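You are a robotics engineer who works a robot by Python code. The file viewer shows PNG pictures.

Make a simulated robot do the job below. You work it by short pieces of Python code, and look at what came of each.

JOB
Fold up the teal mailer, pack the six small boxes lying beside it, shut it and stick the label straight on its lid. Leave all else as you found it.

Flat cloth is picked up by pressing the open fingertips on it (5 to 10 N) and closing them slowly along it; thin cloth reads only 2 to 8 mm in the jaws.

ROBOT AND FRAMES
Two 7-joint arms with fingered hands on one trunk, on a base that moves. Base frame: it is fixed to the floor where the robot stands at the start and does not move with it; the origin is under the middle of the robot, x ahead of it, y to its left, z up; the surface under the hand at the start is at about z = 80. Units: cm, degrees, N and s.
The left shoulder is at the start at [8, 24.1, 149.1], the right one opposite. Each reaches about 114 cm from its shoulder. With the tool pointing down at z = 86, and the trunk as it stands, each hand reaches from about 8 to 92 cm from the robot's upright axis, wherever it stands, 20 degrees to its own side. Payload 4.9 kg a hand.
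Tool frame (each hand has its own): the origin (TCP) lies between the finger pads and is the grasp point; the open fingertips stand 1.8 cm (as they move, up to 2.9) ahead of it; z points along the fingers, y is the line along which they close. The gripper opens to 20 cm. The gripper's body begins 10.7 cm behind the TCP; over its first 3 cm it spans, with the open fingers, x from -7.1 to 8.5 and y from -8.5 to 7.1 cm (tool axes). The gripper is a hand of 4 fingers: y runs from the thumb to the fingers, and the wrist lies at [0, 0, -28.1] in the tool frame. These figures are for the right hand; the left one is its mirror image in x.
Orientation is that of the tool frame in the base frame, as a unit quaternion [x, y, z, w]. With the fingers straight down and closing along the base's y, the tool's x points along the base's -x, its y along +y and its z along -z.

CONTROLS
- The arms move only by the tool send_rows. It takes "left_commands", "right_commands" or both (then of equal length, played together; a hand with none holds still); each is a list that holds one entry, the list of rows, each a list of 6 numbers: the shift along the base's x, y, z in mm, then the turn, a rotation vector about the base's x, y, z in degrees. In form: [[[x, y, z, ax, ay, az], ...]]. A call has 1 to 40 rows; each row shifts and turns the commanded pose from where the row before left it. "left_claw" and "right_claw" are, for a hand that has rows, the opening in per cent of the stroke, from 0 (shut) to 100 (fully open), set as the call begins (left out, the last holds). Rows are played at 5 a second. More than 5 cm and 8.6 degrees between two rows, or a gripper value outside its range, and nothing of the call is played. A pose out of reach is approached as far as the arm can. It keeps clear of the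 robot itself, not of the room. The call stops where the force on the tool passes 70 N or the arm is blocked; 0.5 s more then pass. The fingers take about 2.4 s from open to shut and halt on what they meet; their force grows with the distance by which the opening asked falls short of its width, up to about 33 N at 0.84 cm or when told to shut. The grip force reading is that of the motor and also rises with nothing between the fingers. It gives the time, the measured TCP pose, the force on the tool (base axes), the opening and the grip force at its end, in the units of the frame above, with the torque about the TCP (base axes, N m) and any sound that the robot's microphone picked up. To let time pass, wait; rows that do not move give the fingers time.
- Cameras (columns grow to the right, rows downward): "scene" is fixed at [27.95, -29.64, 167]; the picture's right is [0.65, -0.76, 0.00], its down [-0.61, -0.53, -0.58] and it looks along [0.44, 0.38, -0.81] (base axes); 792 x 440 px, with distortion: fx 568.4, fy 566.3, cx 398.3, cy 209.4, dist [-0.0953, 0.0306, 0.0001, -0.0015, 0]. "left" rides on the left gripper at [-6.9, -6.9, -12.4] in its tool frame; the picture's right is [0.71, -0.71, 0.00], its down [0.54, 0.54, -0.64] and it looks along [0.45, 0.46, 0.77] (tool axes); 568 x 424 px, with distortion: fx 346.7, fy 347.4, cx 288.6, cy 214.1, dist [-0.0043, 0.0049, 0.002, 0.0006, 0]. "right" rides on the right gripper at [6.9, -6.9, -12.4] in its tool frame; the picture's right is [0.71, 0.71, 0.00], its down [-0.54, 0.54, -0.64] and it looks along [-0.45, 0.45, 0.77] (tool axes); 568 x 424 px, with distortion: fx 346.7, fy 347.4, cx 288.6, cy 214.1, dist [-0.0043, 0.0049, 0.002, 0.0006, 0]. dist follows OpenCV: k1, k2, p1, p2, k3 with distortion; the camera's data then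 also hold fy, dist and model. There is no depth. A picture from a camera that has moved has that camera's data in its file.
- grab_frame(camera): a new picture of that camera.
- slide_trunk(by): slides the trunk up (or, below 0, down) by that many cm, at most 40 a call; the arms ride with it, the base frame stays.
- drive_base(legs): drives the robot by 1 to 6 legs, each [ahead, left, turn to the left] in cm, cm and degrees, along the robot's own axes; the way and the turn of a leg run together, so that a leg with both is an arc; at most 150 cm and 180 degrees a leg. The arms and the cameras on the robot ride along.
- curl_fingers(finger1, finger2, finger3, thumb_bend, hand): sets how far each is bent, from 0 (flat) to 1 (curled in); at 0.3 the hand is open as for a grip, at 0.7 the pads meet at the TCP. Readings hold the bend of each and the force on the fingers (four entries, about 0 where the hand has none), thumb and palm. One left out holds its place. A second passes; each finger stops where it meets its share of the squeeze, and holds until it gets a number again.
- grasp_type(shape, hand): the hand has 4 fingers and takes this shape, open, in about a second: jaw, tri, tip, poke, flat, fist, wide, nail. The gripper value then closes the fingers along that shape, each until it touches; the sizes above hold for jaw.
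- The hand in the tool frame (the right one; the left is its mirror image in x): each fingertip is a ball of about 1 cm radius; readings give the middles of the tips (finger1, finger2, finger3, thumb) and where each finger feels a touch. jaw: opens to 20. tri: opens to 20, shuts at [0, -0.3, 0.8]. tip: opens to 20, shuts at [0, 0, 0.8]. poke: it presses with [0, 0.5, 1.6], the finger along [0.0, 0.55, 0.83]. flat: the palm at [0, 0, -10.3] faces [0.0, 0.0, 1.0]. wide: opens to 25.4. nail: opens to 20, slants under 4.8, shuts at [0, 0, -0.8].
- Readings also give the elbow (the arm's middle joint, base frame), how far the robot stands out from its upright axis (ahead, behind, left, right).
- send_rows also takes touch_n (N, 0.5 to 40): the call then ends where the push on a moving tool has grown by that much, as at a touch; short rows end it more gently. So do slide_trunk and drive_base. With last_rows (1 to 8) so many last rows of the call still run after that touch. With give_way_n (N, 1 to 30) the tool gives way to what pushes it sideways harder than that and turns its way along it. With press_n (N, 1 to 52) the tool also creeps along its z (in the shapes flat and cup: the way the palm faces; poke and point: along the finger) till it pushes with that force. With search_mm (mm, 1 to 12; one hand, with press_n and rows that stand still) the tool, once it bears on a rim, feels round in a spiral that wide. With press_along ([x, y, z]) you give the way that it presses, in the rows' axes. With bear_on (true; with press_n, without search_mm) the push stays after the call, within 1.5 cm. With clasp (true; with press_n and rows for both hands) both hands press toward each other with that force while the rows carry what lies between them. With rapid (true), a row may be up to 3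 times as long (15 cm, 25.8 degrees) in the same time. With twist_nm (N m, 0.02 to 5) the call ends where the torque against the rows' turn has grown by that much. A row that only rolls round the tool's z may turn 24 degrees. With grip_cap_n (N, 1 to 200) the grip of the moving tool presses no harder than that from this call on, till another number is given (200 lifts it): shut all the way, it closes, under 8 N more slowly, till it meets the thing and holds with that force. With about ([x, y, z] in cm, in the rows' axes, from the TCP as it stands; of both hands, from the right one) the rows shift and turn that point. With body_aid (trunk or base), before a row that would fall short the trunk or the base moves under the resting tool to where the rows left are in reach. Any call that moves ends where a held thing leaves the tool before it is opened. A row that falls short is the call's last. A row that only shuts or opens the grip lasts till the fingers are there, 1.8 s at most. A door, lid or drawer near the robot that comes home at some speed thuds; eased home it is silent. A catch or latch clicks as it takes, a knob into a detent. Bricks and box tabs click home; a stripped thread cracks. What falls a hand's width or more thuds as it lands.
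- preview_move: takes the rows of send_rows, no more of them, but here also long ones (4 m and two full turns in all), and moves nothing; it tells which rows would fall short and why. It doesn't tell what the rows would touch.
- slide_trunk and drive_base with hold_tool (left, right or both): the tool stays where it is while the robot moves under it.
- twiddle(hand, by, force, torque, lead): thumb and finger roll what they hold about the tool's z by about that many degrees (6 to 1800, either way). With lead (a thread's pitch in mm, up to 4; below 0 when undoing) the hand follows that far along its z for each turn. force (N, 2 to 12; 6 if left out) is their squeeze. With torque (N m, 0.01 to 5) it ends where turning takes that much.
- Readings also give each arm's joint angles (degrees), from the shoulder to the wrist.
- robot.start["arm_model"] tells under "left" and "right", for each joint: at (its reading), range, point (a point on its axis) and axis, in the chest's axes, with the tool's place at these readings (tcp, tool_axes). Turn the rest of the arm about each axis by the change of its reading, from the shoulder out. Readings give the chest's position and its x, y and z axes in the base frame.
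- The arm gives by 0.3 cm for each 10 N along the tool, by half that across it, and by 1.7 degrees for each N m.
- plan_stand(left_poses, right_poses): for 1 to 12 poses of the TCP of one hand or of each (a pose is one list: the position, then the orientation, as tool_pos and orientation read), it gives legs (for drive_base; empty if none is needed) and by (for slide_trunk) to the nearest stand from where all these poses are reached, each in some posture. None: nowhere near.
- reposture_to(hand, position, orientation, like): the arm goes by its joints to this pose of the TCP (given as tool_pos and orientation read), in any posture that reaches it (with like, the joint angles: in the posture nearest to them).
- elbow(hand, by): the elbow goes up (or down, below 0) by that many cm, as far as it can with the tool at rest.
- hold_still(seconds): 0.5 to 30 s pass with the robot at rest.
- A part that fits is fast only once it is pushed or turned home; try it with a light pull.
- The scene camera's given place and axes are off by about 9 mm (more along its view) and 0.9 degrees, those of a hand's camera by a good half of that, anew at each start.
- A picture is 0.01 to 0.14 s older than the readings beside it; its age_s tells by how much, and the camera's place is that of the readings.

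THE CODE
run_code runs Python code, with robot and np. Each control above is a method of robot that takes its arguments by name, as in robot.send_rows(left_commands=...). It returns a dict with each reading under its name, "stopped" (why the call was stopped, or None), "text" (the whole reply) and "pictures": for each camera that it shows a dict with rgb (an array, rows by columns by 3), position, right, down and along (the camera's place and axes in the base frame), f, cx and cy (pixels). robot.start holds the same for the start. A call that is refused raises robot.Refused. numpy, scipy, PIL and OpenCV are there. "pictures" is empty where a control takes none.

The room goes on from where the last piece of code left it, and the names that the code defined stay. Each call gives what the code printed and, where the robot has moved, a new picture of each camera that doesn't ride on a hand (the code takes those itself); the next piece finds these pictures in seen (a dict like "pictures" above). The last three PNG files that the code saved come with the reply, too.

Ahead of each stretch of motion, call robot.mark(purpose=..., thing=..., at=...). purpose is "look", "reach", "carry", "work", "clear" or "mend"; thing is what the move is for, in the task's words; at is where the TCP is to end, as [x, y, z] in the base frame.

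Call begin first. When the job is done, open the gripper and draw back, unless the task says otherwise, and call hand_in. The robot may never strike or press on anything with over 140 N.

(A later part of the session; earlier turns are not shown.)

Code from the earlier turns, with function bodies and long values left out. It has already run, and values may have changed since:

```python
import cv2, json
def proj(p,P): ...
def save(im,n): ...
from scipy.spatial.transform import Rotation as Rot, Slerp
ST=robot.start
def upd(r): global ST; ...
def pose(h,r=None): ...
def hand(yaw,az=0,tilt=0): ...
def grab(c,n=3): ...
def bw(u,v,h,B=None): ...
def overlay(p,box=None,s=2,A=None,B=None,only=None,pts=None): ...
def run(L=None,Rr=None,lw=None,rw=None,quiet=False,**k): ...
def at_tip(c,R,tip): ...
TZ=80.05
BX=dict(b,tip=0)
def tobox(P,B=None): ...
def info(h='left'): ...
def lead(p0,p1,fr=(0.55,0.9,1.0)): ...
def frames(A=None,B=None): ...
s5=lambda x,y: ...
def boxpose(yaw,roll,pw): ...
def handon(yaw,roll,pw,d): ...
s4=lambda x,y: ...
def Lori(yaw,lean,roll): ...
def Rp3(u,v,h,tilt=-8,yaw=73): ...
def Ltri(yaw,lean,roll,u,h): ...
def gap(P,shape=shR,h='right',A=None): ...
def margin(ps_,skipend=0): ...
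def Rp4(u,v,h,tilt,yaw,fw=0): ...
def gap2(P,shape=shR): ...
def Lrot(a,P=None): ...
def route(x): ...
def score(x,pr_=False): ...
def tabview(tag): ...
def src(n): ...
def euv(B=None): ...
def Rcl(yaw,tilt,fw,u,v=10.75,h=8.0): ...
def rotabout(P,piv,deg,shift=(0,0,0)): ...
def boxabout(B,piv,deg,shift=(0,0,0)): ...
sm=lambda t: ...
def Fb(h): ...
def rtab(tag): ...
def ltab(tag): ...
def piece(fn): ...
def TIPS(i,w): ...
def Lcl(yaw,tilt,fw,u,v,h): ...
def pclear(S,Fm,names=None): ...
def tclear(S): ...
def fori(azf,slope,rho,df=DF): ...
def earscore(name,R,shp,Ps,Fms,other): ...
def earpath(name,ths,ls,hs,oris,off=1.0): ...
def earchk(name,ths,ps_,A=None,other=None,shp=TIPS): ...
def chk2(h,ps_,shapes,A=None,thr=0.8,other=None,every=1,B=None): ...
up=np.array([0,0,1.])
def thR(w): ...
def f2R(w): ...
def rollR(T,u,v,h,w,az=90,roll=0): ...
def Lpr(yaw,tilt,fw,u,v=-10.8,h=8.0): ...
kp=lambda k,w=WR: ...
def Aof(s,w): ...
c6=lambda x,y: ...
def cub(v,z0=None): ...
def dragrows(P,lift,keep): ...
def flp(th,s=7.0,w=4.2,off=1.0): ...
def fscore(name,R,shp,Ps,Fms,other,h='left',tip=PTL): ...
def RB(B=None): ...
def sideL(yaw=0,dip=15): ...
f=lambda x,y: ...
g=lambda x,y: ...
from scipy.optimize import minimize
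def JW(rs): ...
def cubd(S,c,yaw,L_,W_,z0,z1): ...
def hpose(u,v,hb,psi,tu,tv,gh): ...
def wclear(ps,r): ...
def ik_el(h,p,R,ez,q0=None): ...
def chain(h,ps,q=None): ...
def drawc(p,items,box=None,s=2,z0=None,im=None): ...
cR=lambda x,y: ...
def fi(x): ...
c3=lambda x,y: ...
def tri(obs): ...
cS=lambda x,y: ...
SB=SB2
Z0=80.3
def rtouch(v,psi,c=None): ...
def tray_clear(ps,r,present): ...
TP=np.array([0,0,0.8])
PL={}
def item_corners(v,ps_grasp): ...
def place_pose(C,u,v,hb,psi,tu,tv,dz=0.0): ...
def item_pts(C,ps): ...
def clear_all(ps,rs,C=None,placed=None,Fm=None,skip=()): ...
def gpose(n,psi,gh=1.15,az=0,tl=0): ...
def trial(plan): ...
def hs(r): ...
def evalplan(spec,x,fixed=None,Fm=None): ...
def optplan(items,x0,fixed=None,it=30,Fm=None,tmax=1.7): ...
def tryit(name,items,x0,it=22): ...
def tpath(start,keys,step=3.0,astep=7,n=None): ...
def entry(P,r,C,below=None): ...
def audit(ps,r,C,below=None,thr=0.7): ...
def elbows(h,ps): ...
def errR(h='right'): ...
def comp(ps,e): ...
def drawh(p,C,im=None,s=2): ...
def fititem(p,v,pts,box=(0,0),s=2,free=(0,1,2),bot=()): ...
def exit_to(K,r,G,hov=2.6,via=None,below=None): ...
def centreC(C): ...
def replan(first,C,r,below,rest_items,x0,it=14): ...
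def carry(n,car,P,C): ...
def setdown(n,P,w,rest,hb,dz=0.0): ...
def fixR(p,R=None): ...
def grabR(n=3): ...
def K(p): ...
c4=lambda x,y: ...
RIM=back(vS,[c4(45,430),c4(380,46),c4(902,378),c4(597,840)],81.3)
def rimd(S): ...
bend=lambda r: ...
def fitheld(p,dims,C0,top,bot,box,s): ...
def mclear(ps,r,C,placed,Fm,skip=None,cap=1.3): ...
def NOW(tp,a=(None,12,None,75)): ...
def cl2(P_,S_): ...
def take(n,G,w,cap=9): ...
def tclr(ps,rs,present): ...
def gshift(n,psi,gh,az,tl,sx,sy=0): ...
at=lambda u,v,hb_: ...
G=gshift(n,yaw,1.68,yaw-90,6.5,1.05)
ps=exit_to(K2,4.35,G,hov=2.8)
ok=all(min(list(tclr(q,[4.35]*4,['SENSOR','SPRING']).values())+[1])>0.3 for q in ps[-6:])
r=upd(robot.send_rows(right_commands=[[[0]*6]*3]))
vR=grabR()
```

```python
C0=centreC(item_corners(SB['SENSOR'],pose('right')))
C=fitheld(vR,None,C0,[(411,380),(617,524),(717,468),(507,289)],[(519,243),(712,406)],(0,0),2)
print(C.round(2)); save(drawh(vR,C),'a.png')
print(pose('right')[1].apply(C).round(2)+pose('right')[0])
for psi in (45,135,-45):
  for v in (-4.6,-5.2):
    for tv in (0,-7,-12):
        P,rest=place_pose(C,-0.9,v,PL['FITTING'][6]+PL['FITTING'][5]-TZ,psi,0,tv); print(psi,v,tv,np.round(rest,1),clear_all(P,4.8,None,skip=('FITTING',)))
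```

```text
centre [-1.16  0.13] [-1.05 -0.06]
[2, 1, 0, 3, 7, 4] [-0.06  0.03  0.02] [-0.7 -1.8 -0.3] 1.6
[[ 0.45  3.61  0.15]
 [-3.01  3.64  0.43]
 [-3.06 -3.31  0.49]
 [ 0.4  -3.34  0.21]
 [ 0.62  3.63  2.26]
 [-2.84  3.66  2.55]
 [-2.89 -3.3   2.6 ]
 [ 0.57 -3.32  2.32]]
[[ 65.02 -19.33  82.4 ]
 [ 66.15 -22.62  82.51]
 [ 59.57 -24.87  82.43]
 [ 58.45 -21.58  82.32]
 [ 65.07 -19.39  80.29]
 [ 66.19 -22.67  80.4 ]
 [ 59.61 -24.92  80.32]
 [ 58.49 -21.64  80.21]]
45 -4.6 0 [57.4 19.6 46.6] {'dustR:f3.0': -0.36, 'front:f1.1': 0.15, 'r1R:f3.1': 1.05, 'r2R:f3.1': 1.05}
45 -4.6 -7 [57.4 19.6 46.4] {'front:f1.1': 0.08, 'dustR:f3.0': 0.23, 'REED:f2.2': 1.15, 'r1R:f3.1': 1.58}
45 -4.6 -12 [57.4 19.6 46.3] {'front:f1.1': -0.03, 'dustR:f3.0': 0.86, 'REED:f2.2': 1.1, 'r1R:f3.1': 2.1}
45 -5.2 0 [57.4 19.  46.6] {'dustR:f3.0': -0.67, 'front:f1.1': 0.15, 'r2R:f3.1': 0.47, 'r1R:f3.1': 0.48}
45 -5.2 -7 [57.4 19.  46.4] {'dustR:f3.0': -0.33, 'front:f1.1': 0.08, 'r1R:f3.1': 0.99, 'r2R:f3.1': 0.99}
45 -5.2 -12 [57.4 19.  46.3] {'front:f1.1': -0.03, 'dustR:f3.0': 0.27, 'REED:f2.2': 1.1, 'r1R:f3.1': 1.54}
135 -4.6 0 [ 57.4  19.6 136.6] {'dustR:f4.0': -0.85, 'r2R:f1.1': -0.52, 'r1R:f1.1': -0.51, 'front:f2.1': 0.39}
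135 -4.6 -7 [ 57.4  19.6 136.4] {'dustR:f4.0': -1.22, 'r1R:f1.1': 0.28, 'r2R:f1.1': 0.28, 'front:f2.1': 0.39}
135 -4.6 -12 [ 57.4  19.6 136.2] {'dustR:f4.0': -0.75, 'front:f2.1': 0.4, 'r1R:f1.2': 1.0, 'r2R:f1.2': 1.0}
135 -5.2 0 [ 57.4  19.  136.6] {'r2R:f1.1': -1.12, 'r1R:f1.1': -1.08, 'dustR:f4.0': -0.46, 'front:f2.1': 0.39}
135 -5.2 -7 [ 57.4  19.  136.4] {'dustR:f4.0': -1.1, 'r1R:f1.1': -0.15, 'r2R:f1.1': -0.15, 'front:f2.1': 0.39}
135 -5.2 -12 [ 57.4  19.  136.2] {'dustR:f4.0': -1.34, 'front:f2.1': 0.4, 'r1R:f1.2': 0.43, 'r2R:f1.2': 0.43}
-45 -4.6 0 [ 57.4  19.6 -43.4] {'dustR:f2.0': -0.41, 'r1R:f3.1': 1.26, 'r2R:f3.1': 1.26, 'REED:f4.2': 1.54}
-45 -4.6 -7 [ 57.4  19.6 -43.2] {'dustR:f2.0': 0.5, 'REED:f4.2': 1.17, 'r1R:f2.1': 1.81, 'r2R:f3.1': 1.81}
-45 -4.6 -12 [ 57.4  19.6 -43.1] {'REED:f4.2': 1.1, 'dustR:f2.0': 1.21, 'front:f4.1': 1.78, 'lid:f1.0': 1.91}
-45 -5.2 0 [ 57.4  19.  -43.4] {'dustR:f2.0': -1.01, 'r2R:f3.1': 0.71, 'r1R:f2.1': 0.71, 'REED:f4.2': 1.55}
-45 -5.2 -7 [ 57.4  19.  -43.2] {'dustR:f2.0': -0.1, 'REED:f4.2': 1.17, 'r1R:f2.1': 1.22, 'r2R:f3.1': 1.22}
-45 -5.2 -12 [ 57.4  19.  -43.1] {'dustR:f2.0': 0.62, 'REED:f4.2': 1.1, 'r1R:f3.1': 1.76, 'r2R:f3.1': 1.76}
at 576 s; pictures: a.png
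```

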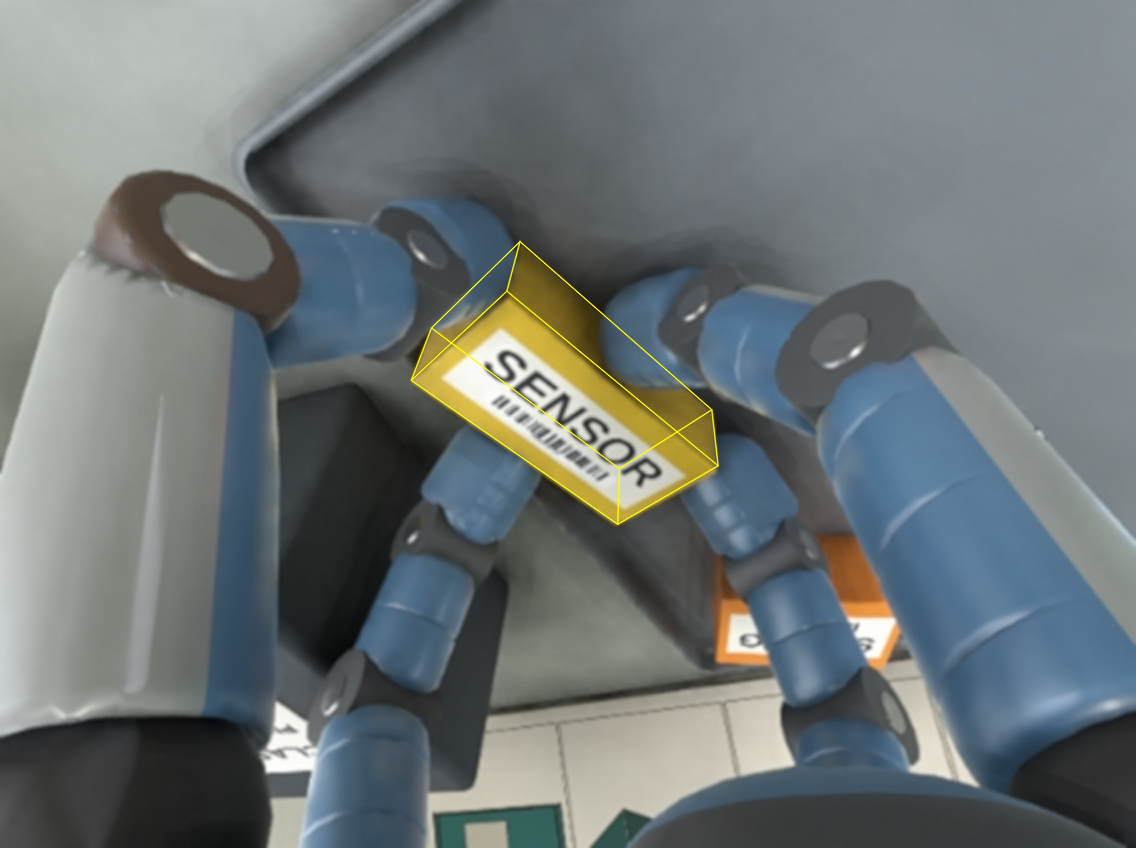

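```python
X=replan('SENSOR',C,4.8,'FITTING',[],[[-0.5,-4.8,0,0,-9]],it=25)
u_,v_,pp,tu,tv=X[0]; hb=PL['FITTING'][6]+PL['FITTING'][5]-TZ
P,rest=place_pose(C,u_,v_,hb,45+pp,tu,tv); print(rest,clear_all(P,4.8,C,skip=('FITTING',)),clear_all(P,4.8,None))
print(tobox(P[1].apply(C)+P[0]).round(2))
KV=entry(P,4.8,C,'FITTING'); print([tobox(k[0]+k[1].apply(TP)).round(1).tolist() for k in KV])
```

```text
clear 0.9 [[-0.4, -4.9, -1.8, -2.0, -13.6]]
(np.float64(57.941327805196146), np.float64(19.323022284738443), np.float64(44.40944794430569)) {'dustR:f3.0': 0.67, 'REED:item': 0.79, 'front:f1.1': 0.82, 'REED:f2.2': 1.04} {'dustR:f3.0': 0.67, 'front:f1.1': 0.82, 'REED:f2.2': 1.04, 'r1R:f3.1': 1.88}
[[ 1.15 -0.89  5.  ]
 [ 3.54 -3.39  5.23]
 [-1.47 -8.05  6.49]
 [-3.86 -5.54  6.25]
 [ 0.97 -1.25  2.92]
 [ 3.36 -3.76  3.15]
 [-1.65 -8.42  4.41]
 [-4.04 -5.91  4.17]]
[[-6.0, -15.0, 10.0], [-5.8, -7.5, 10.2], [-3.0, -3.0, 9.2], [-1.3, -3.4, 8.3], [-1.2, -3.8, 6.7], [-1.2, -3.8, 5.1]]
at 576 s; pictures: none, as the robot has not moved
```

```python
def land(C,r,below,psi0,x0,wt=0.03,offmax=0.8):
    Fm=frames(); hb=PL[below][6]+PL[below][5]-TZ; cb=tobox(PL[below][[0,1,6]])[:2]
    def ev(x):
        P,rest=place_pose(C,x[0],x[1],hb,psi0+x[2]*10,x[3]*5,x[4]*5); W=P[1].apply(C); nn=np.cross(W[5]-W[4],W[7]-W[4]); tl=np.degrees(np.arccos(abs(nn[2])/np.linalg.norm(nn)))
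        return P,rest,tl,mclear(P,r,None,PL,Fm,below).min()
    def f_(x):
        P,rest,tl,c=ev(x); return -min(c,0.7)+wt*tl*tl/10+3*max(0,np.linalg.norm(x[:2]-cb)-offmax)**2+0.1*np.sum((x[:2]-cb)**2)+0.005*x[2]**2
    x0=np.array(x0,float)/[1,1,10,5,5]; s=minimize(f_,x0,method='Nelder-Mead',options=dict(xatol=.02,fatol=1e-3,maxfev=500,initial_simplex=x0+np.r_[np.zeros((1,5)),np.eye(5)*0.4]))
    P,rest,tl,c=ev(s.x); print(psi0,(s.x*[1,1,10,5,5]).round(1),'tilt',round(tl,1),'clear',round(c,2),clear_all(P,r,None,skip=(below,))); return P,rest,hb
A=land(C,4.8,'FITTING',45,[-0.4,-4.8,0,0,-9]); B=land(C,4.8,'FITTING',-45,[-0.9,-4.8,0,-3,-7])
```

```text
45 [-0.4 -4.8  1.6 -2.1 -9.5] tilt 8.0 clear 0.7 {'dustR:f3.0': 0.47, 'front:f1.1': 0.62, 'REED:f2.2': 1.07, 'r1R:f3.1': 1.71}
-45 [-1.  -5.1  7.1 -2.9 -4.2] tilt 0.9 clear 0.7 {'dustR:f2.0': 0.47, 'r1R:f3.1': 0.62, 'r2R:f3.1': 0.62, 'REED:f1.2': 0.9}
at 576 s; pictures: none, as the robot has not moved
```

```python
def entry2(P,r,C,below,psi):
    Fm=frames(); c=tobox(P[0]+P[1].apply(TP)); R0=hand(psi+BX['yaw']); sl=Slerp([0,1],Rot.concatenate([R0,P[1]])); keys=[]; prevv=c.copy()
    top=max(9.2,c[2]+3.2)
    for k,(h,fr) in enumerate([(c[2]+1.6,1),(0.5*(c[2]+1.6+top)+0.3,0.85),(top,0.55)]):
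        mk=lambda x:at_tip(bw(x[0],x[1],h),sl(fr),TP); want=[0.75,1.0,1.2][k]
        pull=prevv[:2]+np.array([[0,0],[-0.2,-0.3],[-1.0,-1.0]][k])
        s=minimize(lambda x:0.05*np.sum((x-pull)**2)+np.sum(np.maximum(want-mclear(mk(x),r,C,PL,Fm,below),0)**2)*4,prevv[:2],method='Nelder-Mead',options=dict(xatol=.03,fatol=1e-3,initial_simplex=prevv[:2]+np.array([[0,0],[-.4,0],[0,-.4*np.sign(c[1]+1e-3)]])))
        keys.append(mk(s.x)); prevv=np.r_[s.x,h]
    keys.append(at_tip(bw(-5.8,min(-7.5,prevv[1]-3),top+1.0),sl(0.2),TP)); keys.append(at_tip(bw(-6.0,-15,top+0.8),R0,TP))
    return keys[::-1]+[P]
P,rest,hb=B
KV=entry2(P,4.8,C,'FITTING',-38); print([tobox(k[0]+k[1].apply(TP)).round(1).tolist() for k in KV])
cur=pose('right'); sl=Slerp([0,1],Rot.concatenate([cur[1],KV[0][1]]))
k0=[(cur[0]+np.array([0,0.25,2.2]),cur[1]),(cur[0]+np.array([-1.5,4.5,6.0]),sl(0.1)),(0.5*(cur[0]+KV[0][0])+np.array([-1,0,4.6]),sl(0.55))]
car=tpath(cur,k0+KV[:-1],step=3.1); audit([cur]+car,np.array([1.45,4.45,3.56,4.03]),C,'FITTING'); elbows('right',car)
for q in car[:5]: print(tclr(q,[1.45,4.45,3.56,4.03],['SPRING']))
print([tobox(k[0]+k[1].apply(TP)).round(1).tolist() for k in car])
```

```text
[[-6.0, -15.0, 10.0], [-5.8, -7.5, 10.2], [-1.3, -3.2, 9.2], [-0.5, -3.6, 8.0], [-0.4, -3.9, 6.1], [-0.4, -4.0, 4.5]]
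  rows 21 tight [(16, 0.42), (17, 0.56)]
  elbow min y -30.5 q6 -113 ik 0.0
{}
{}
{}
{}
{}
[[2.7, -45.1, 3.3], [2.4, -44.0, 5.6], [1.5, -41.5, 7.3], [0.7, -39.2, 8.4], [-0.3, -36.7, 9.3], [-1.3, -34.1, 10.0], [-2.3, -31.4, 10.4], [-3.1, -28.8, 10.5], [-3.9, -26.1, 10.4], [-4.7, -23.4, 10.3], [-5.4, -20.6, 10.1], [-5.9, -17.8, 10.0], [-6.0, -15.1, 10.0], [-5.9, -12.2, 10.1], [-5.9, -9.3, 10.2], [-5.6, -6.8, 10.2], [-3.6, -4.3, 9.9], [-1.3, -3.2, 9.2], [-0.4, -3.8, 7.2], [-0.4, -3.9, 6.1]]
at 576 s; pictures: none, as the robot has not moved
```

```python
R0=hand(-38+BX['yaw'])
KV=[at_tip(bw(-6.4,-15,10.2),R0,TP),at_tip(bw(-6.3,-7.5,10.4),KV[1][1],TP),at_tip(bw(-3.8,-3.2,10.1),KV[2][1],TP)]+KV[2:]
car=tpath(cur,k0+KV[:-1],step=3.1); audit([cur]+car,np.array([1.45,4.45,3.56,4.03]),C,'FITTING'); elbows('right',car)
m=min(mclear(s,np.array([1.45,4.45,3.56,4.03]),C,PL,frames(),'FITTING').min() for s in car); print(m)
if m>0.6: vR=carry('SENSOR',car,P,C); vR=grabR(); save(drawh(vR,C,drawc(vR,PL.values(),None,2,im=overlay(vR,None,2))),'a.png')
```

```text
rows 22 tight []
  elbow min y -30.5 q6 -113 ik 0.0
0.8642057679603792
580.7 stop None w 5.54 F [-0.1, -0.7, 0.3] ff [6.4, 7.2, 8.5, 0.0, 7.3, 0.0] tips [[0.4, -2.69, 6.0], [3.12, -6.43, 6.14], [-2.69, -6.55, 6.49], [-3.64, -1.32, 6.2]] | other [0.0, -0.6, 0.0] [0.1, 0.1, 0.0, 0.0, 0.0, 0.0]
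[31.05, -7.67, 110.68] [-0.1   0.15 -0.03]
at 581 s; pictures: scene, a.png
```

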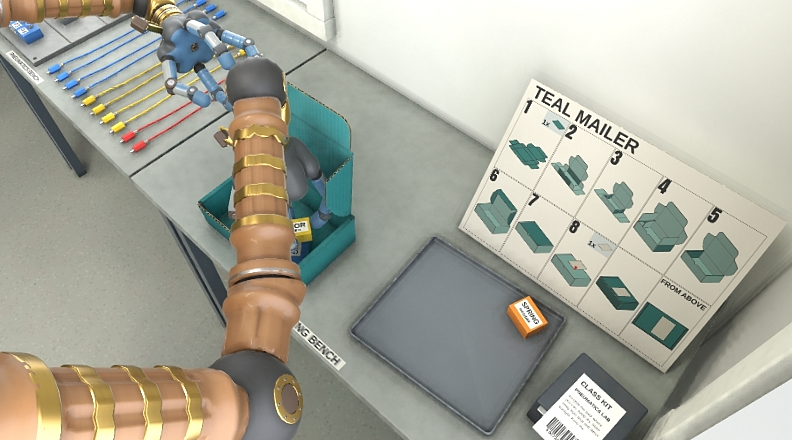

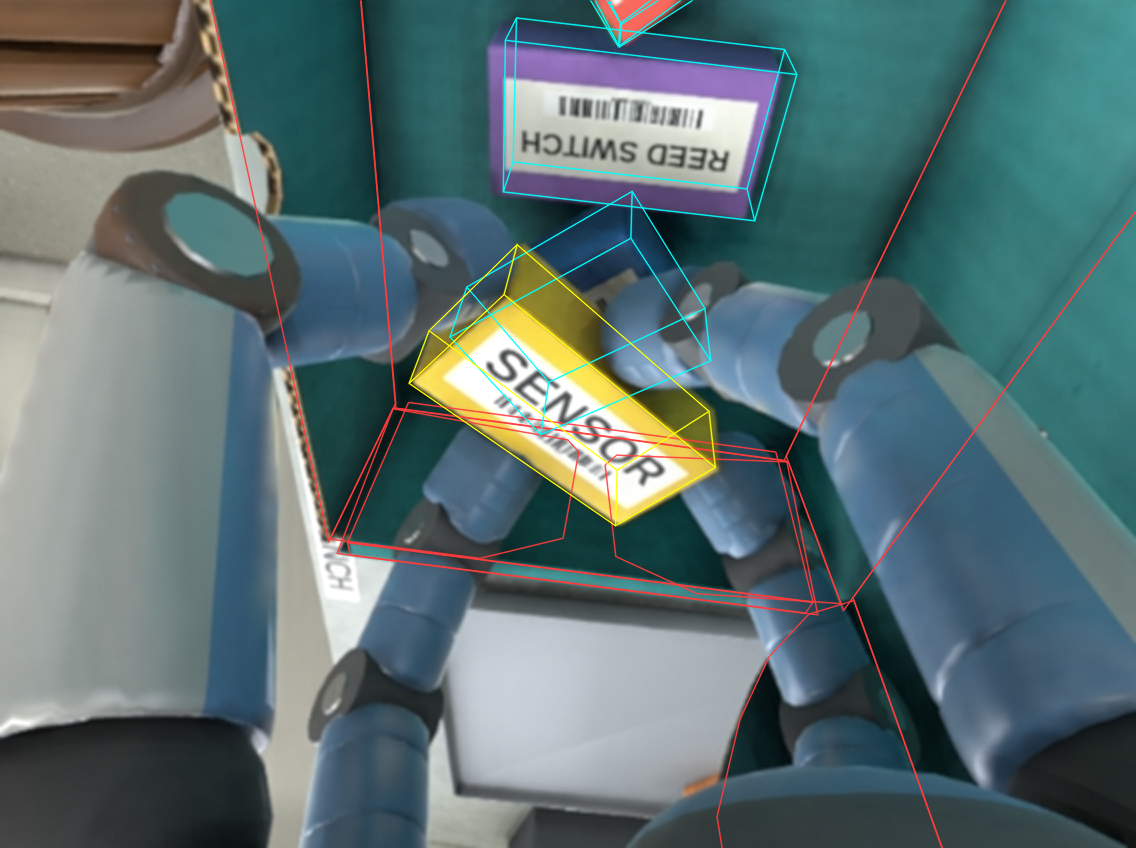

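```python
vR=setdown('SENSOR',P,7.7,rest,hb,dz=0.03); print(ST['right_fingertips'],ST.get('right_touch'))
```

```text
581.7 stop None w 5.53 F [0.3, 0.5, -0.5] ff [6.0, 7.5, 8.7, 0.1, 7.4, 0.0] tips [[0.63, -3.04, 4.5], [3.09, -6.61, 4.68], [-2.41, -6.87, 4.85], [-3.4, -1.62, 4.65]] | other [-0.7, 0.6, -0.3] [0.0, 0.0, 0.1, 0.0, 0.0, 0.1]
[ 0.11 -0.12  0.07]
583.2 stop None w 7.89 F [0.4, 0.8, -0.2] ff [0.1, 0.0, 0.1, 0.1, 0.0, 0.0] tips [[2.74, -0.34, 4.19], [3.7, -7.18, 4.64], [-3.17, -7.89, 5.03], [-4.06, -1.17, 4.57]] | other [-0.7, 0.5, 0.0] [0.0, 0.0, 0.0, 0.1, 0.1, 0.0]
[[4.85, -0.01, 0.77], [0.05, 4.98, 0.82], [-4.78, 0.02, 0.81], [-0.03, -4.83, 0.77]] None
at 583 s; pictures: scene, a.png, b.png
```

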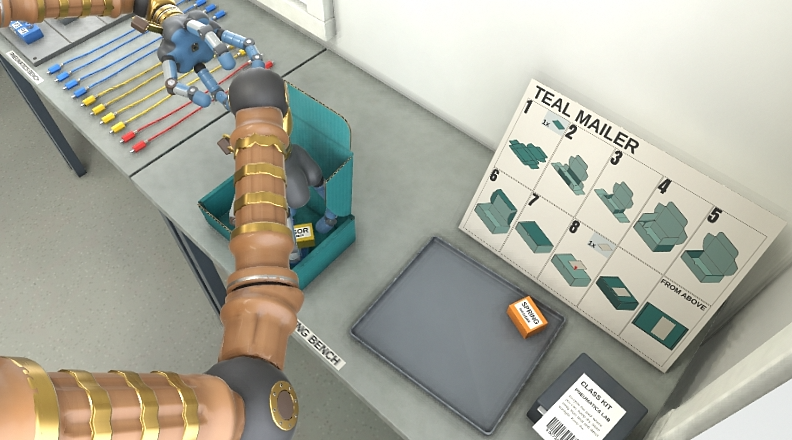

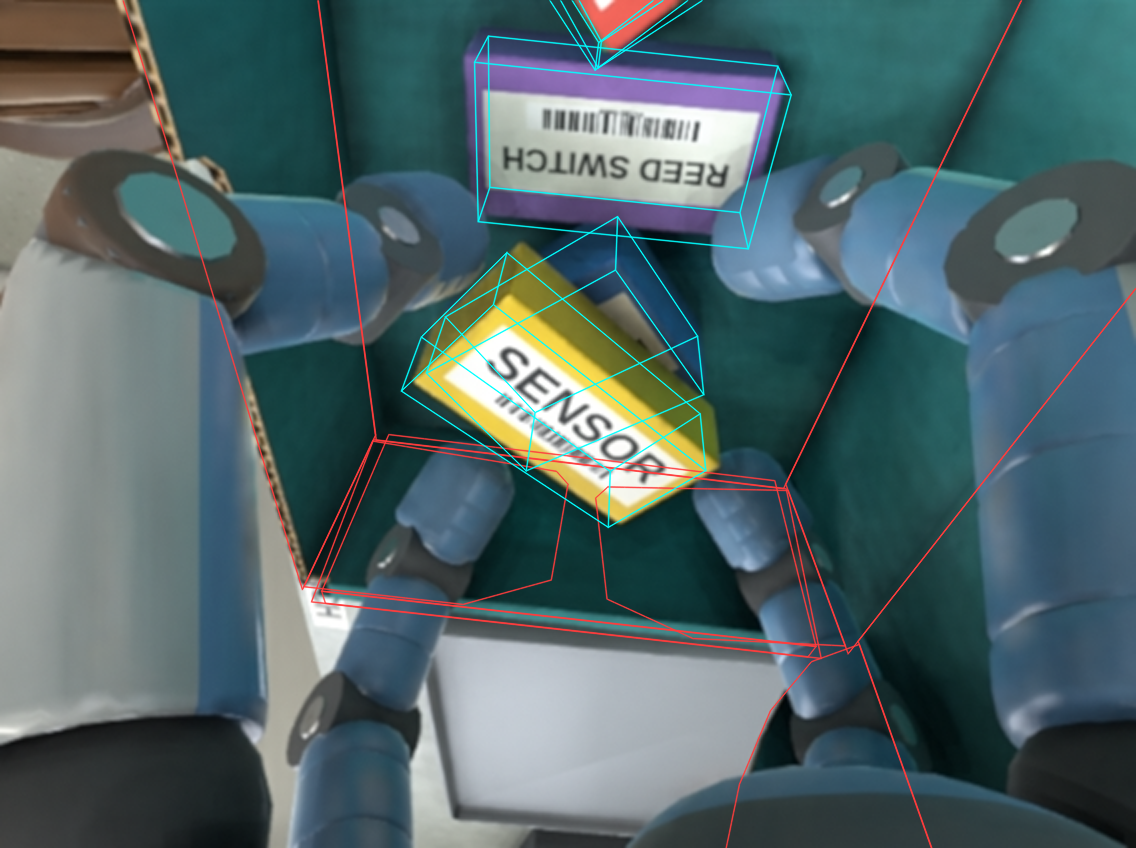

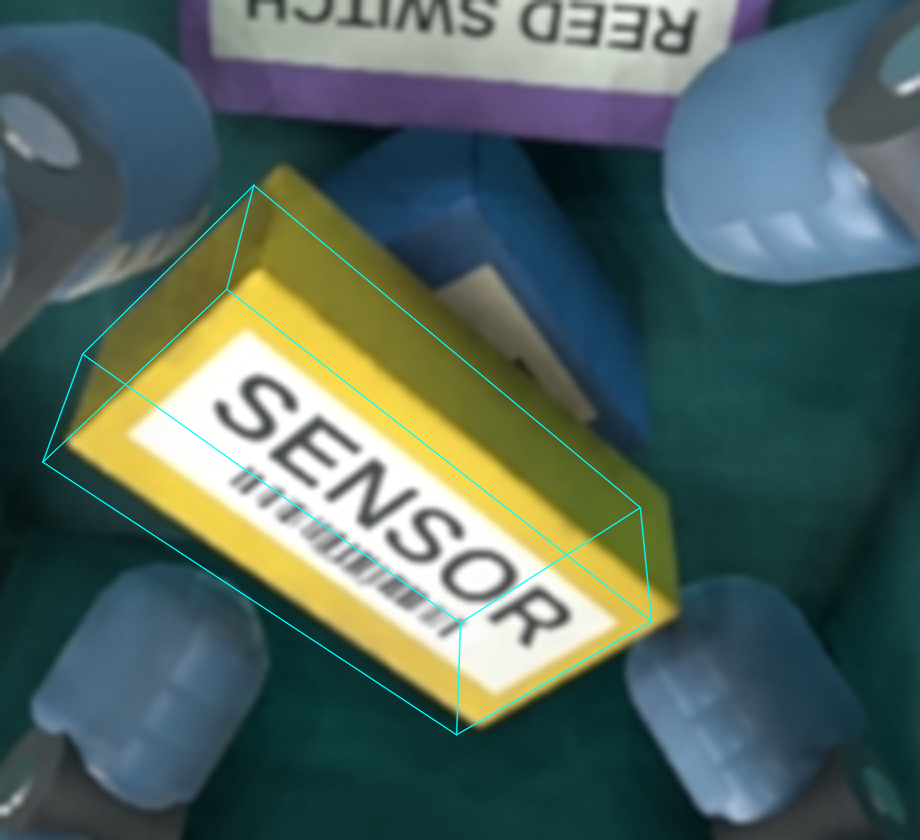

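```python
vR=grabR(); PL['SENSOR']=fititem(vR,PL['SENSOR'],[(68,441),(478,727),(681,611),(258,268)],(190,80),4,bot=[(280,163)])
PL['REED'][:2]+=[-0.25,0.03]
n='SPRING'; yaw=SB[n][2]
for nm,G_ in [('orig',gshift(n,yaw,1.55,yaw-90,5,0.9)),('alt',gshift(n,yaw-90,1.55,yaw-90,5,0,-0.9)),('alt2',gshift(n,yaw-90,1.55,yaw-90,5,0,-0.65))]:
    print(nm,G_[0].round(2),[tclr(G_,[r_]*4,['SPRING']) for r_ in (4.1,4.3)]); elbows('right',[pose('right'),G_])
    C_=item_corners(SB[n],G_)
    for psi in (45,-45): land(C_,4.2,'FUSE',psi,[-0.6,5.0,0,0,5],offmax=0.7)
```

```text
[ 57.49  19.24 -36.72   6.95   3.47   2.12  82.97] box [-0.82 -4.98  2.92] res 0.8
orig [ 72.39 -18.83  82.65] [{'rim:f3.2': -0.08, 'floor:f1.2': 0.04, 'SPRING:f3.2': 0.17}, {'rim:f3.2': -0.13, 'floor:f1.2': 0.03, 'SPRING:f3.2': 0.37}]
  elbow min y -28.7 q6 -104 ik 0.0
45 [-1.1  4.9  2.4  4.7  0.2] tilt 3.7 clear 0.19 {'dustL:f2.0': -0.04, 'r2L:f1.1': 0.11, 'r1L:f1.1': 0.11, 'front:f1.1': 0.31}
-45 [ -0.8   4.8 -14.6  -1.3   4.4] tilt 7.5 clear 0.7 {'dustL:body': 0.47, 'r1L:f4.2': 0.62, 'r2L:f4.2': 0.62, 'lid:f1.0': 0.97}
alt [ 72.39 -18.83  82.65] [{'rim:f2.2': -0.08, 'floor:f4.2': 0.04, 'SPRING:f2.2': 0.17}, {'rim:f2.2': -0.13, 'floor:f4.2': 0.03, 'SPRING:f2.2': 0.37}]
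  elbow min y -23.5 q6 -104 ik 0.0
45 [-0.7  5.  -9.2  4.3  5.6] tilt 2.7 clear 0.7 {'dustL:f2.0': 0.47, 'r2L:f1.1': 0.62, 'r1L:f1.1': 0.62, 'front:f4.1': 0.65}
-45 [-1.2  5.5  0.1  5.4  1.6] tilt 5.5 clear 0.23 {'dustL:f1.0': -0.0, 'r2L:f1.1': 0.15, 'r1L:f1.1': 0.15, 'front:f3.1': 0.31}
alt2 [ 72.63 -18.91  82.65] [{'rim:f2.2': -0.15, 'floor:f4.2': 0.04, 'SPRING:f2.2': 0.42}, {'rim:f2.2': -0.16, 'floor:f4.2': 0.03, 'SPRING:f2.2': 0.62}]
  elbow min y -23.5 q6 -104 ik 0.0
45 [-0.6  5.  -9.2  4.   6.4] tilt 3.5 clear 0.7 {'dustL:f2.0': 0.47, 'r2L:f1.1': 0.62, 'r1L:f1.1': 0.62, 'front:f4.1': 0.86}
-45 [ -0.3   5.  -14.2   5.7   6.7] tilt 11.4 clear 0.7 {'dustL:f1.0': 0.47, 'front:f3.1': 0.62, 'r2L:f4.2': 0.63, 'r1L:f4.2': 0.63}
at 583 s; pictures: none, as the robot has not moved
```

```python
G=gshift(n,yaw-90,1.6,yaw-90,6,0,-0.8)
cur=pose('right'); K2=KV[:-2]+[(cur[0]+up*1.8,cur[1]),cur]
ps=exit_to(K2,4.85,G,hov=2.8)
for q in ps[-5:]: print(tclr(q,[4.85]*4,['SPRING']))
print([tobox(k[0]+k[1].apply(TP)).round(1).tolist() for k in ps])
print([ (i,clear_all(s,4.85,None)) for i,s in enumerate(ps[:7])])
```

```text
rows 23 tight [(0, 0.4), (0, 0.56)]
  elbow min y -25.2 q6 -114 ik 0.0
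{}
{}
{}
{}
{}
[[-0.2, -4.1, 6.1], [-0.8, -3.4, 8.6], [-3.1, -3.2, 9.9], [-5.1, -4.2, 10.3], [-6.3, -7.1, 10.4], [-6.3, -9.7, 10.4], [-6.4, -12.5, 10.3], [-6.4, -15.1, 10.2], [-6.1, -17.5, 10.1], [-5.3, -19.9, 10.0], [-4.0, -22.2, 9.9], [-2.4, -24.4, 9.8], [-0.5, -26.6, 9.6], [1.5, -28.8, 9.5], [3.5, -30.9, 9.3], [5.5, -33.0, 9.0], [7.4, -35.1, 8.8], [9.1, -37.1, 8.4], [10.5, -39.2, 7.8], [11.9, -41.1, 6.5], [12.9, -42.6, 5.3], [13.5, -43.4, 4.6]]
[(0, {'dustR:f2.0': 0.33, 'SENSOR:f2.2': 0.67, 'lid:f2.0': 1.27, 'r1R:f3.1': 1.28}), (1, {'dustR:f2.0': 0.89, 'lid:f2.0': 2.07, 'SENSOR:f2.2': 2.54, 'front:f4.2': 2.64}), (2, {'dustR:f2.0': 0.81, 'front:f4.2': 2.37, 'SENSOR:f2.2': 3.87, 'r1R:f3.2': 3.99}), (3, {'dustR:f2.0': 1.3, 'front:f4.2': 2.77, 'r1R:f3.2': 3.59, 'r2R:f3.2': 3.59}), (4, {'r1R:f2.2': 2.58, 'r2R:f2.2': 2.58, 'dustR:f2.0': 2.8, 'front:f3.2': 3.1}), (5, {'r1R:f2.2': 2.7, 'r2R:f2.2': 2.95, 'front:f4.2': 3.38, 'SENSOR:f1.2': 4.25}), (6, {'r1R:f1.2': 2.96, 'r2R:f1.2': 2.96, 'front:f4.2': 3.33, 'dustR:f1.0': 4.86})]
at 583 s; pictures: none, as the robot has not moved
```

```python
robot.mark(purpose='reach',thing='SPRING box',at=[round(float(x),1) for x in G[0]])
run(None,comp(ps,errR()),quiet=True); info('right'); print(ST['right_elbow'],pose('right')[0]-ps[-1][0])
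vR=grabR(); im=drawc(vR,[np.r_[SB['SPRING'][:6],Z0]],None,2)
a=proj(vR,np.array([RIM[i]*(1-t)+RIM[(i+1)%4]*t for i in (1,2) for t in np.linspace(0,1,40)]))
for x,y in a: cv2.circle(im,(int(x*2),int(y*2)),2,(255,0,0),-1)
save(im,'a.png')
sc=grab('scene'); save(drawc(sc,PL.values(),(170,120,380,290),5),'b.png')
```

```text
588.1 stop None w 7.83 F [0.6, 0.6, 1.4] ff [0.0, 0.0, 0.0, 0.0, 0.0, 0.0] tips [[15.22, -38.89, 4.58], [17.96, -45.15, 5.0], [11.75, -47.87, 4.49], [8.98, -41.69, 4.09]] | other [-0.5, 0.3, -0.3] [0.0, 0.1, 0.0, 0.0, 0.0, 0.0]
[28.65, -25.27, 115.87] [-0.   -0.03 -0.13]
at 588 s; pictures: scene, a.png, b.png
```

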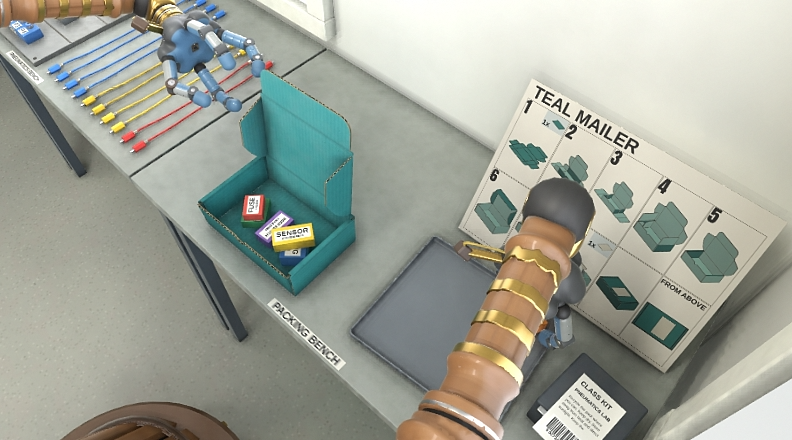

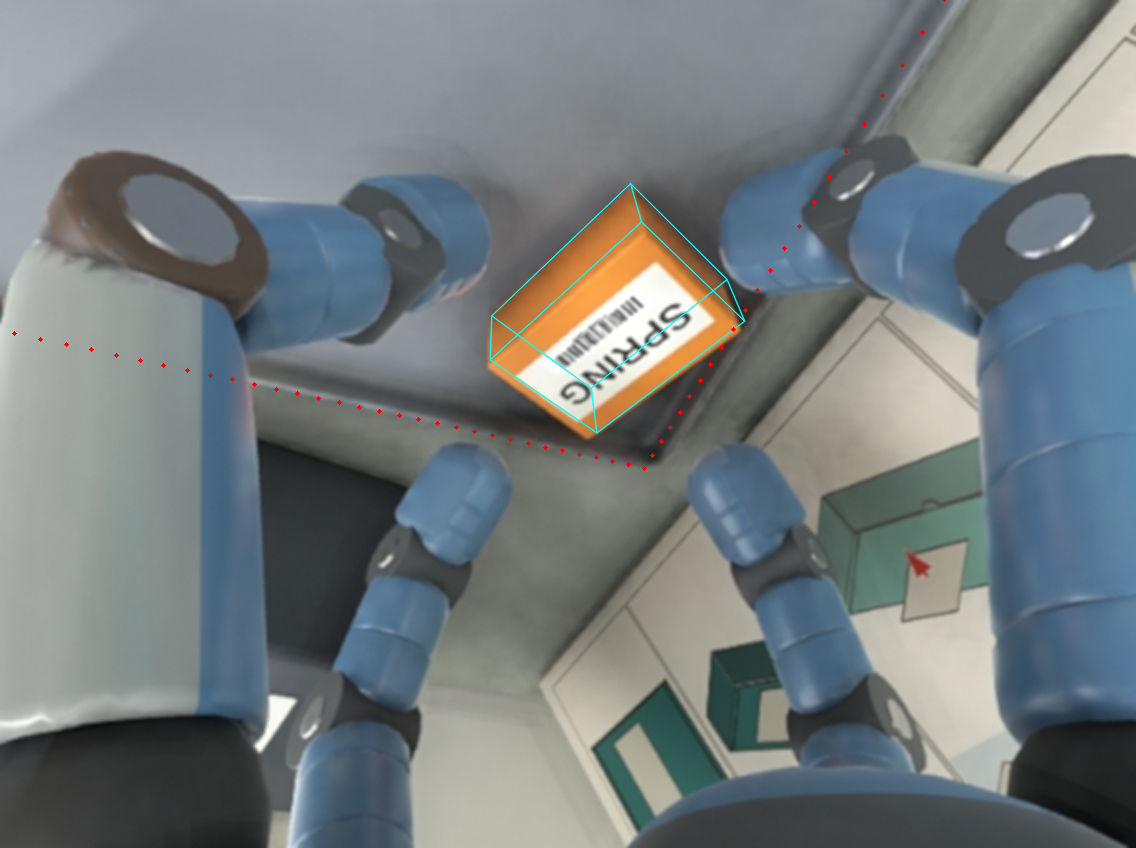

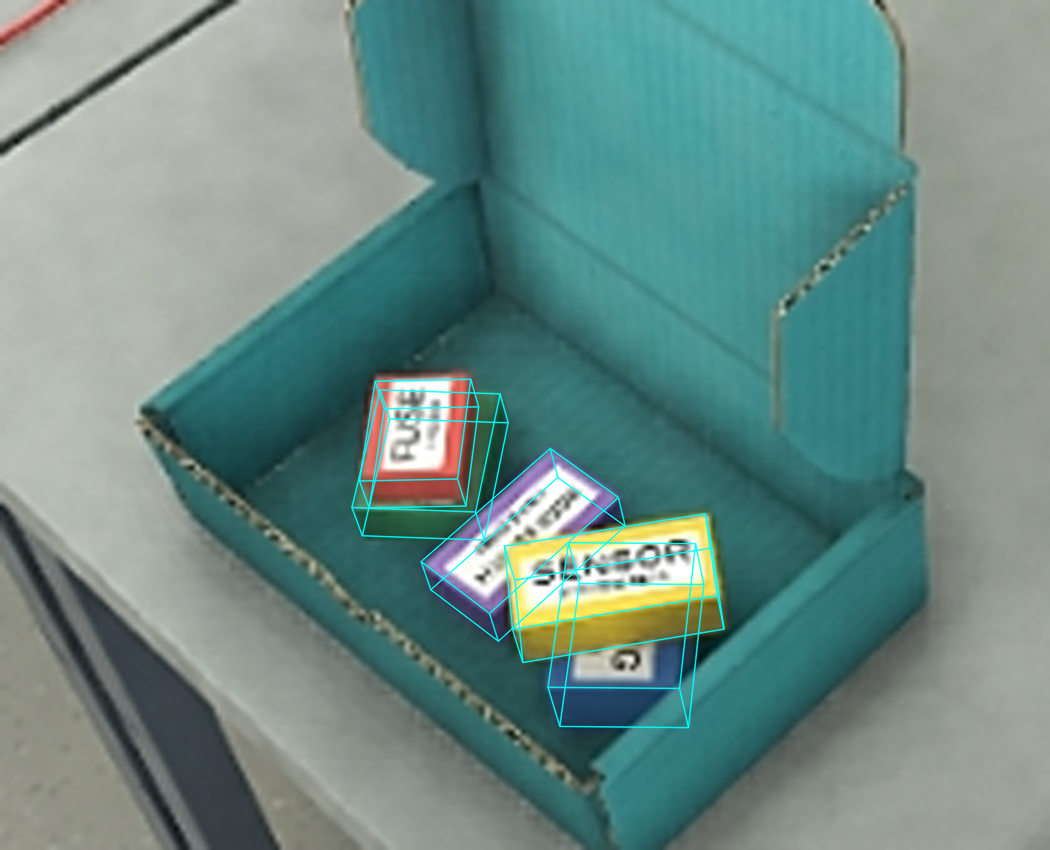

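```python
v=fititem(vR,np.r_[SB['SPRING'][:6],Z0],[(487,364),(590,438),(740,326),(638,226)],(0,0),2,bot=[(628,187)])
SB['SPRING']=v[:6]; yaw=v[2]
for gh,tl,sy in [(1.6,6,-0.8),(1.65,7,-0.75),(1.55,6,-0.8)]:
    G=gshift(n,yaw-90,gh,yaw-90,tl,0,sy); print([tclr(G,[r_]*4,['SPRING']) for r_ in (4.15,4.35)])
```

```text
[ 73.27 -19.33  68.83   5.48   4.18   2.07  80.3 ] box [ 14.18 -43.85   0.25] res 1.1
[{'rim:f2.2': 0.01, 'floor:f4.2': 0.02, 'SPRING:f2.2': 0.31}, {'rim:f2.2': -0.01, 'floor:f4.2': -0.0, 'SPRING:f2.2': 0.51}]
[{'rim:f2.2': 0.12, 'floor:f4.2': -0.01, 'SPRING:f2.2': 0.35}, {'rim:f2.2': 0.11, 'floor:f4.2': -0.03, 'SPRING:f2.2': 0.55}]
[{'rim:f2.2': -0.03, 'floor:f4.2': -0.03, 'SPRING:f2.2': 0.31}, {'rim:f2.2': -0.06, 'floor:f4.2': -0.05, 'SPRING:f2.2': 0.51}]
at 588 s; pictures: none, as the robot has not moved
```

```python
G=gshift(n,yaw-90,1.68,yaw-90,6.5,0,-0.75)
run(None,comp(lead(pose('right'),G,(0.25,0.6,0.9,1.0)),errR()),rw=6.7,quiet=True); info('right'); print(pose('right')[0]-G[0])
if max(ST['right_finger forces'])<4:
    upd(robot.send_rows(right_commands=[[[0]*6]*7],right_claw=0,grip_cap_n=9)); info('right'); print(ST['right_fingertips'],ST.get('right_touch'),ST['right_grasp_force'])
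vR=grabR(); save(drawc(vR,[np.r_[SB['SPRING'][:6],Z0]],None,2),'a.png')
```

```text
589.3 stop None w 6.83 F [-1.3, -0.1, 0.0] ff [0.0, 0.1, 0.0, 0.0, 0.0, 0.0] tips [[15.2, -39.74, 2.05], [17.54, -45.22, 2.56], [12.06, -47.55, 2.11], [9.71, -42.01, 1.53]] | other [-0.1, 0.6, 0.5] [0.0, 0.0, 0.1, 0.0, 0.1, 0.1]
[ 0.15 -0.04  0.14]
592.7 stop None w 3.9 F [0.3, 0.4, -0.5] ff [6.7, 7.9, 7.5, 0.0, 6.4, 0.0] tips [[14.87, -40.27, 2.18], [16.74, -44.85, 2.52], [12.37, -46.73, 2.12], [11.72, -42.87, 1.93]] | other [0.4, -1.3, 0.0] [0.0, 0.0, 0.0, 0.0, 0.0, 0.1]
[[3.57, -0.12, 0.69], [0.04, 3.36, 0.74], [-3.35, 0.01, 0.75], [-0.03, -2.07, 0.7]] [[2.72, -0.11, 0.69], [0.06, 2.67, 0.63], [-2.73, -0.01, 0.8], [0.01, -1.37, 0.84]] 8.8
at 593 s; pictures: scene, a.png
```

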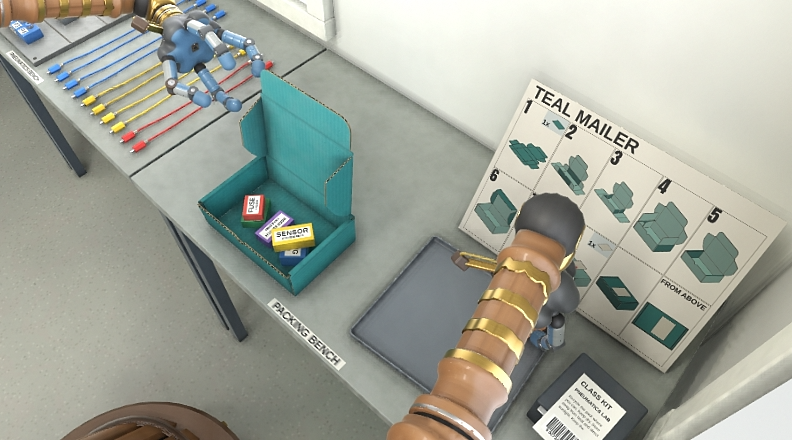

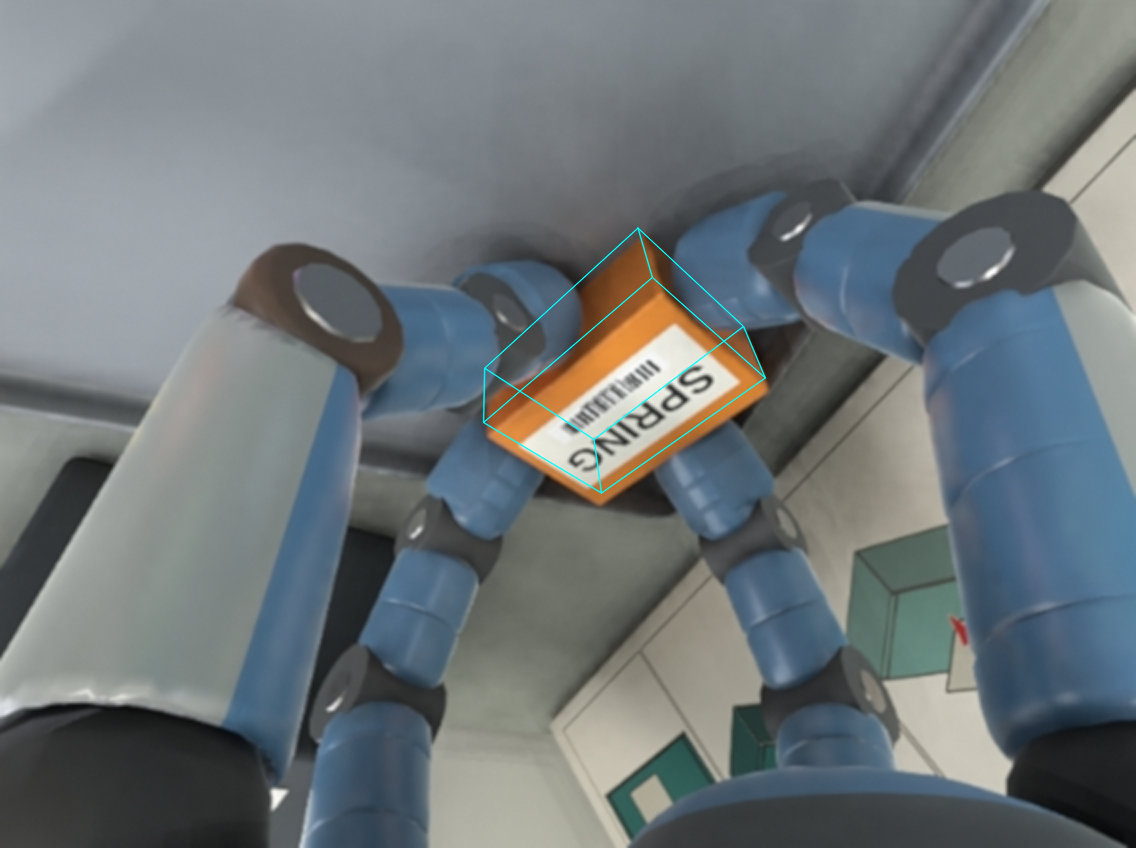

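```python
C0=centreC(item_corners(SB['SPRING'],pose('right')))
C=fitheld(vR,None,C0,[(488,437),(599,505),(766,392),(655,283)],[(643,233)],(0,0),2)
print(C.round(2)); save(drawh(vR,C),'a.png')
P,rest,hb=land(C,4.15,'FUSE',45,[-0.6,5.0,-9,4,6],offmax=0.6)
print(tobox(P[1].apply(C)+P[0]).round(2), tobox(PL['FUSE'][[0,1,6]]))
KV=entry2(P,4.15,C,'FUSE',36); print([tobox(k[0]+k[1].apply(TP)).round(1).tolist() for k in KV])
rr=np.array([3.57,3.36,3.35,2.07])
cur=pose('right'); sl=Slerp([0,1],Rot.concatenate([cur[1],KV[0][1]]))
k0=[(cur[0]+np.array([-0.2,0.15,2.2]),cur[1]),(cur[0]+np.array([-3.5,3.5,5.5]),sl(0.1)),(0.5*(cur[0]+KV[0][0])+np.array([-1.5,0,4.4]),sl(0.55))]
car=tpath(cur,k0+KV[:-1],step=3.1); audit([cur]+car,rr,C,'FUSE'); elbows('right',car)
print([tobox(k[0]+k[1].apply(TP)).round(1).tolist() for k in car])
```

```text
centre [-0.    0.65] [-0.    0.49]
[3, 2, 1, 0, 4] [-0.05 -0.06 -0.32] [-0.7 -2.   0.8] 2.3
[[ 2.76 -1.34  0.19]
 [ 2.68  2.82  0.62]
 [-2.79  2.74  0.42]
 [-2.72 -1.42 -0.01]
 [ 2.69 -1.55  2.25]
 [ 2.61  2.6   2.68]
 [-2.87  2.52  2.47]
 [-2.79 -1.63  2.05]]
45 [-0.7  5.1 -8.9  3.3  8. ] tilt 2.9 clear 0.7 {'dustL:f2.0': 0.47, 'r2L:f1.1': 0.62, 'r1L:f1.1': 0.62, 'front:f4.1': 0.81}
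[[-3.94  6.02  6.08]
 [-0.53  8.43  6.19]
 [ 2.64  3.96  5.95]
 [-0.77  1.55  5.84]
 [-3.94  6.12  4.01]
 [-0.54  8.53  4.12]
 [ 2.63  4.06  3.88]
 [-0.78  1.65  3.77]] [-0.7   5.57  2.1 ]
[[-6.0, -15.0, 10.0], [-5.8, -7.5, 10.2], [-2.4, 3.2, 9.2], [-1.4, 4.2, 8.4], [-1.2, 4.6, 7.0], [-1.2, 4.7, 5.4]]
  rows 24 tight []
  elbow min y -25.3 q6 -104 ik 0.0
[[13.5, -43.5, 3.7], [12.6, -42.7, 5.7], [10.8, -40.7, 7.2], [9.2, -38.8, 8.2], [7.5, -36.7, 9.0], [5.9, -34.5, 9.7], [4.3, -32.2, 10.2], [2.8, -29.9, 10.4], [1.2, -27.7, 10.4], [-0.6, -25.4, 10.3], [-2.5, -23.0, 10.2], [-4.1, -20.6, 10.1], [-5.4, -18.2, 10.1], [-6.0, -15.7, 10.0], [-6.0, -13.1, 10.0], [-5.9, -10.3, 10.1], [-5.8, -7.5, 10.2], [-5.5, -4.7, 10.1], [-4.7, -1.9, 10.0], [-3.7, 0.8, 9.7], [-2.5, 3.0, 9.2], [-1.3, 4.3, 8.2], [-1.2, 4.6, 7.0]]
at 593 s; pictures: a.png
```

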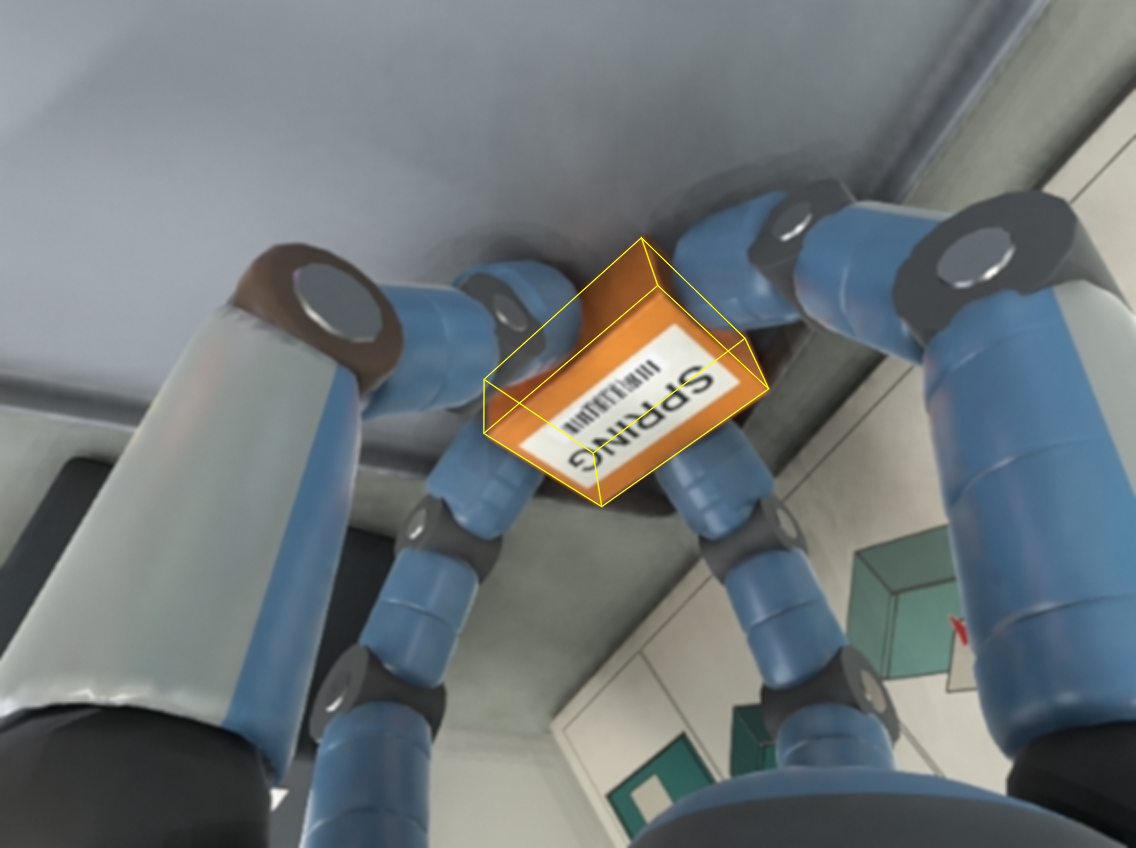

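```python
vR=carry('SPRING',car,P,C); vR=grabR(); save(drawh(vR,C,drawc(vR,PL.values(),None,2,im=overlay(vR,None,2))),'a.png')
```

```text
597.8 stop None w 3.89 F [-0.4, 0.4, -0.9] ff [7.3, 8.8, 7.5, 0.0, 6.1, 0.0] tips [[-3.4, 7.64, 7.38], [1.42, 6.69, 7.53], [0.71, 2.03, 6.84], [-2.92, 3.5, 6.87]] | other [-0.2, 0.9, -0.3] [0.0, 0.0, 0.0, 0.0, 0.0, 0.0]
[32.61, -10.22, 111.87] [-0.08  0.13  0.  ]
at 598 s; pictures: scene, a.png
```

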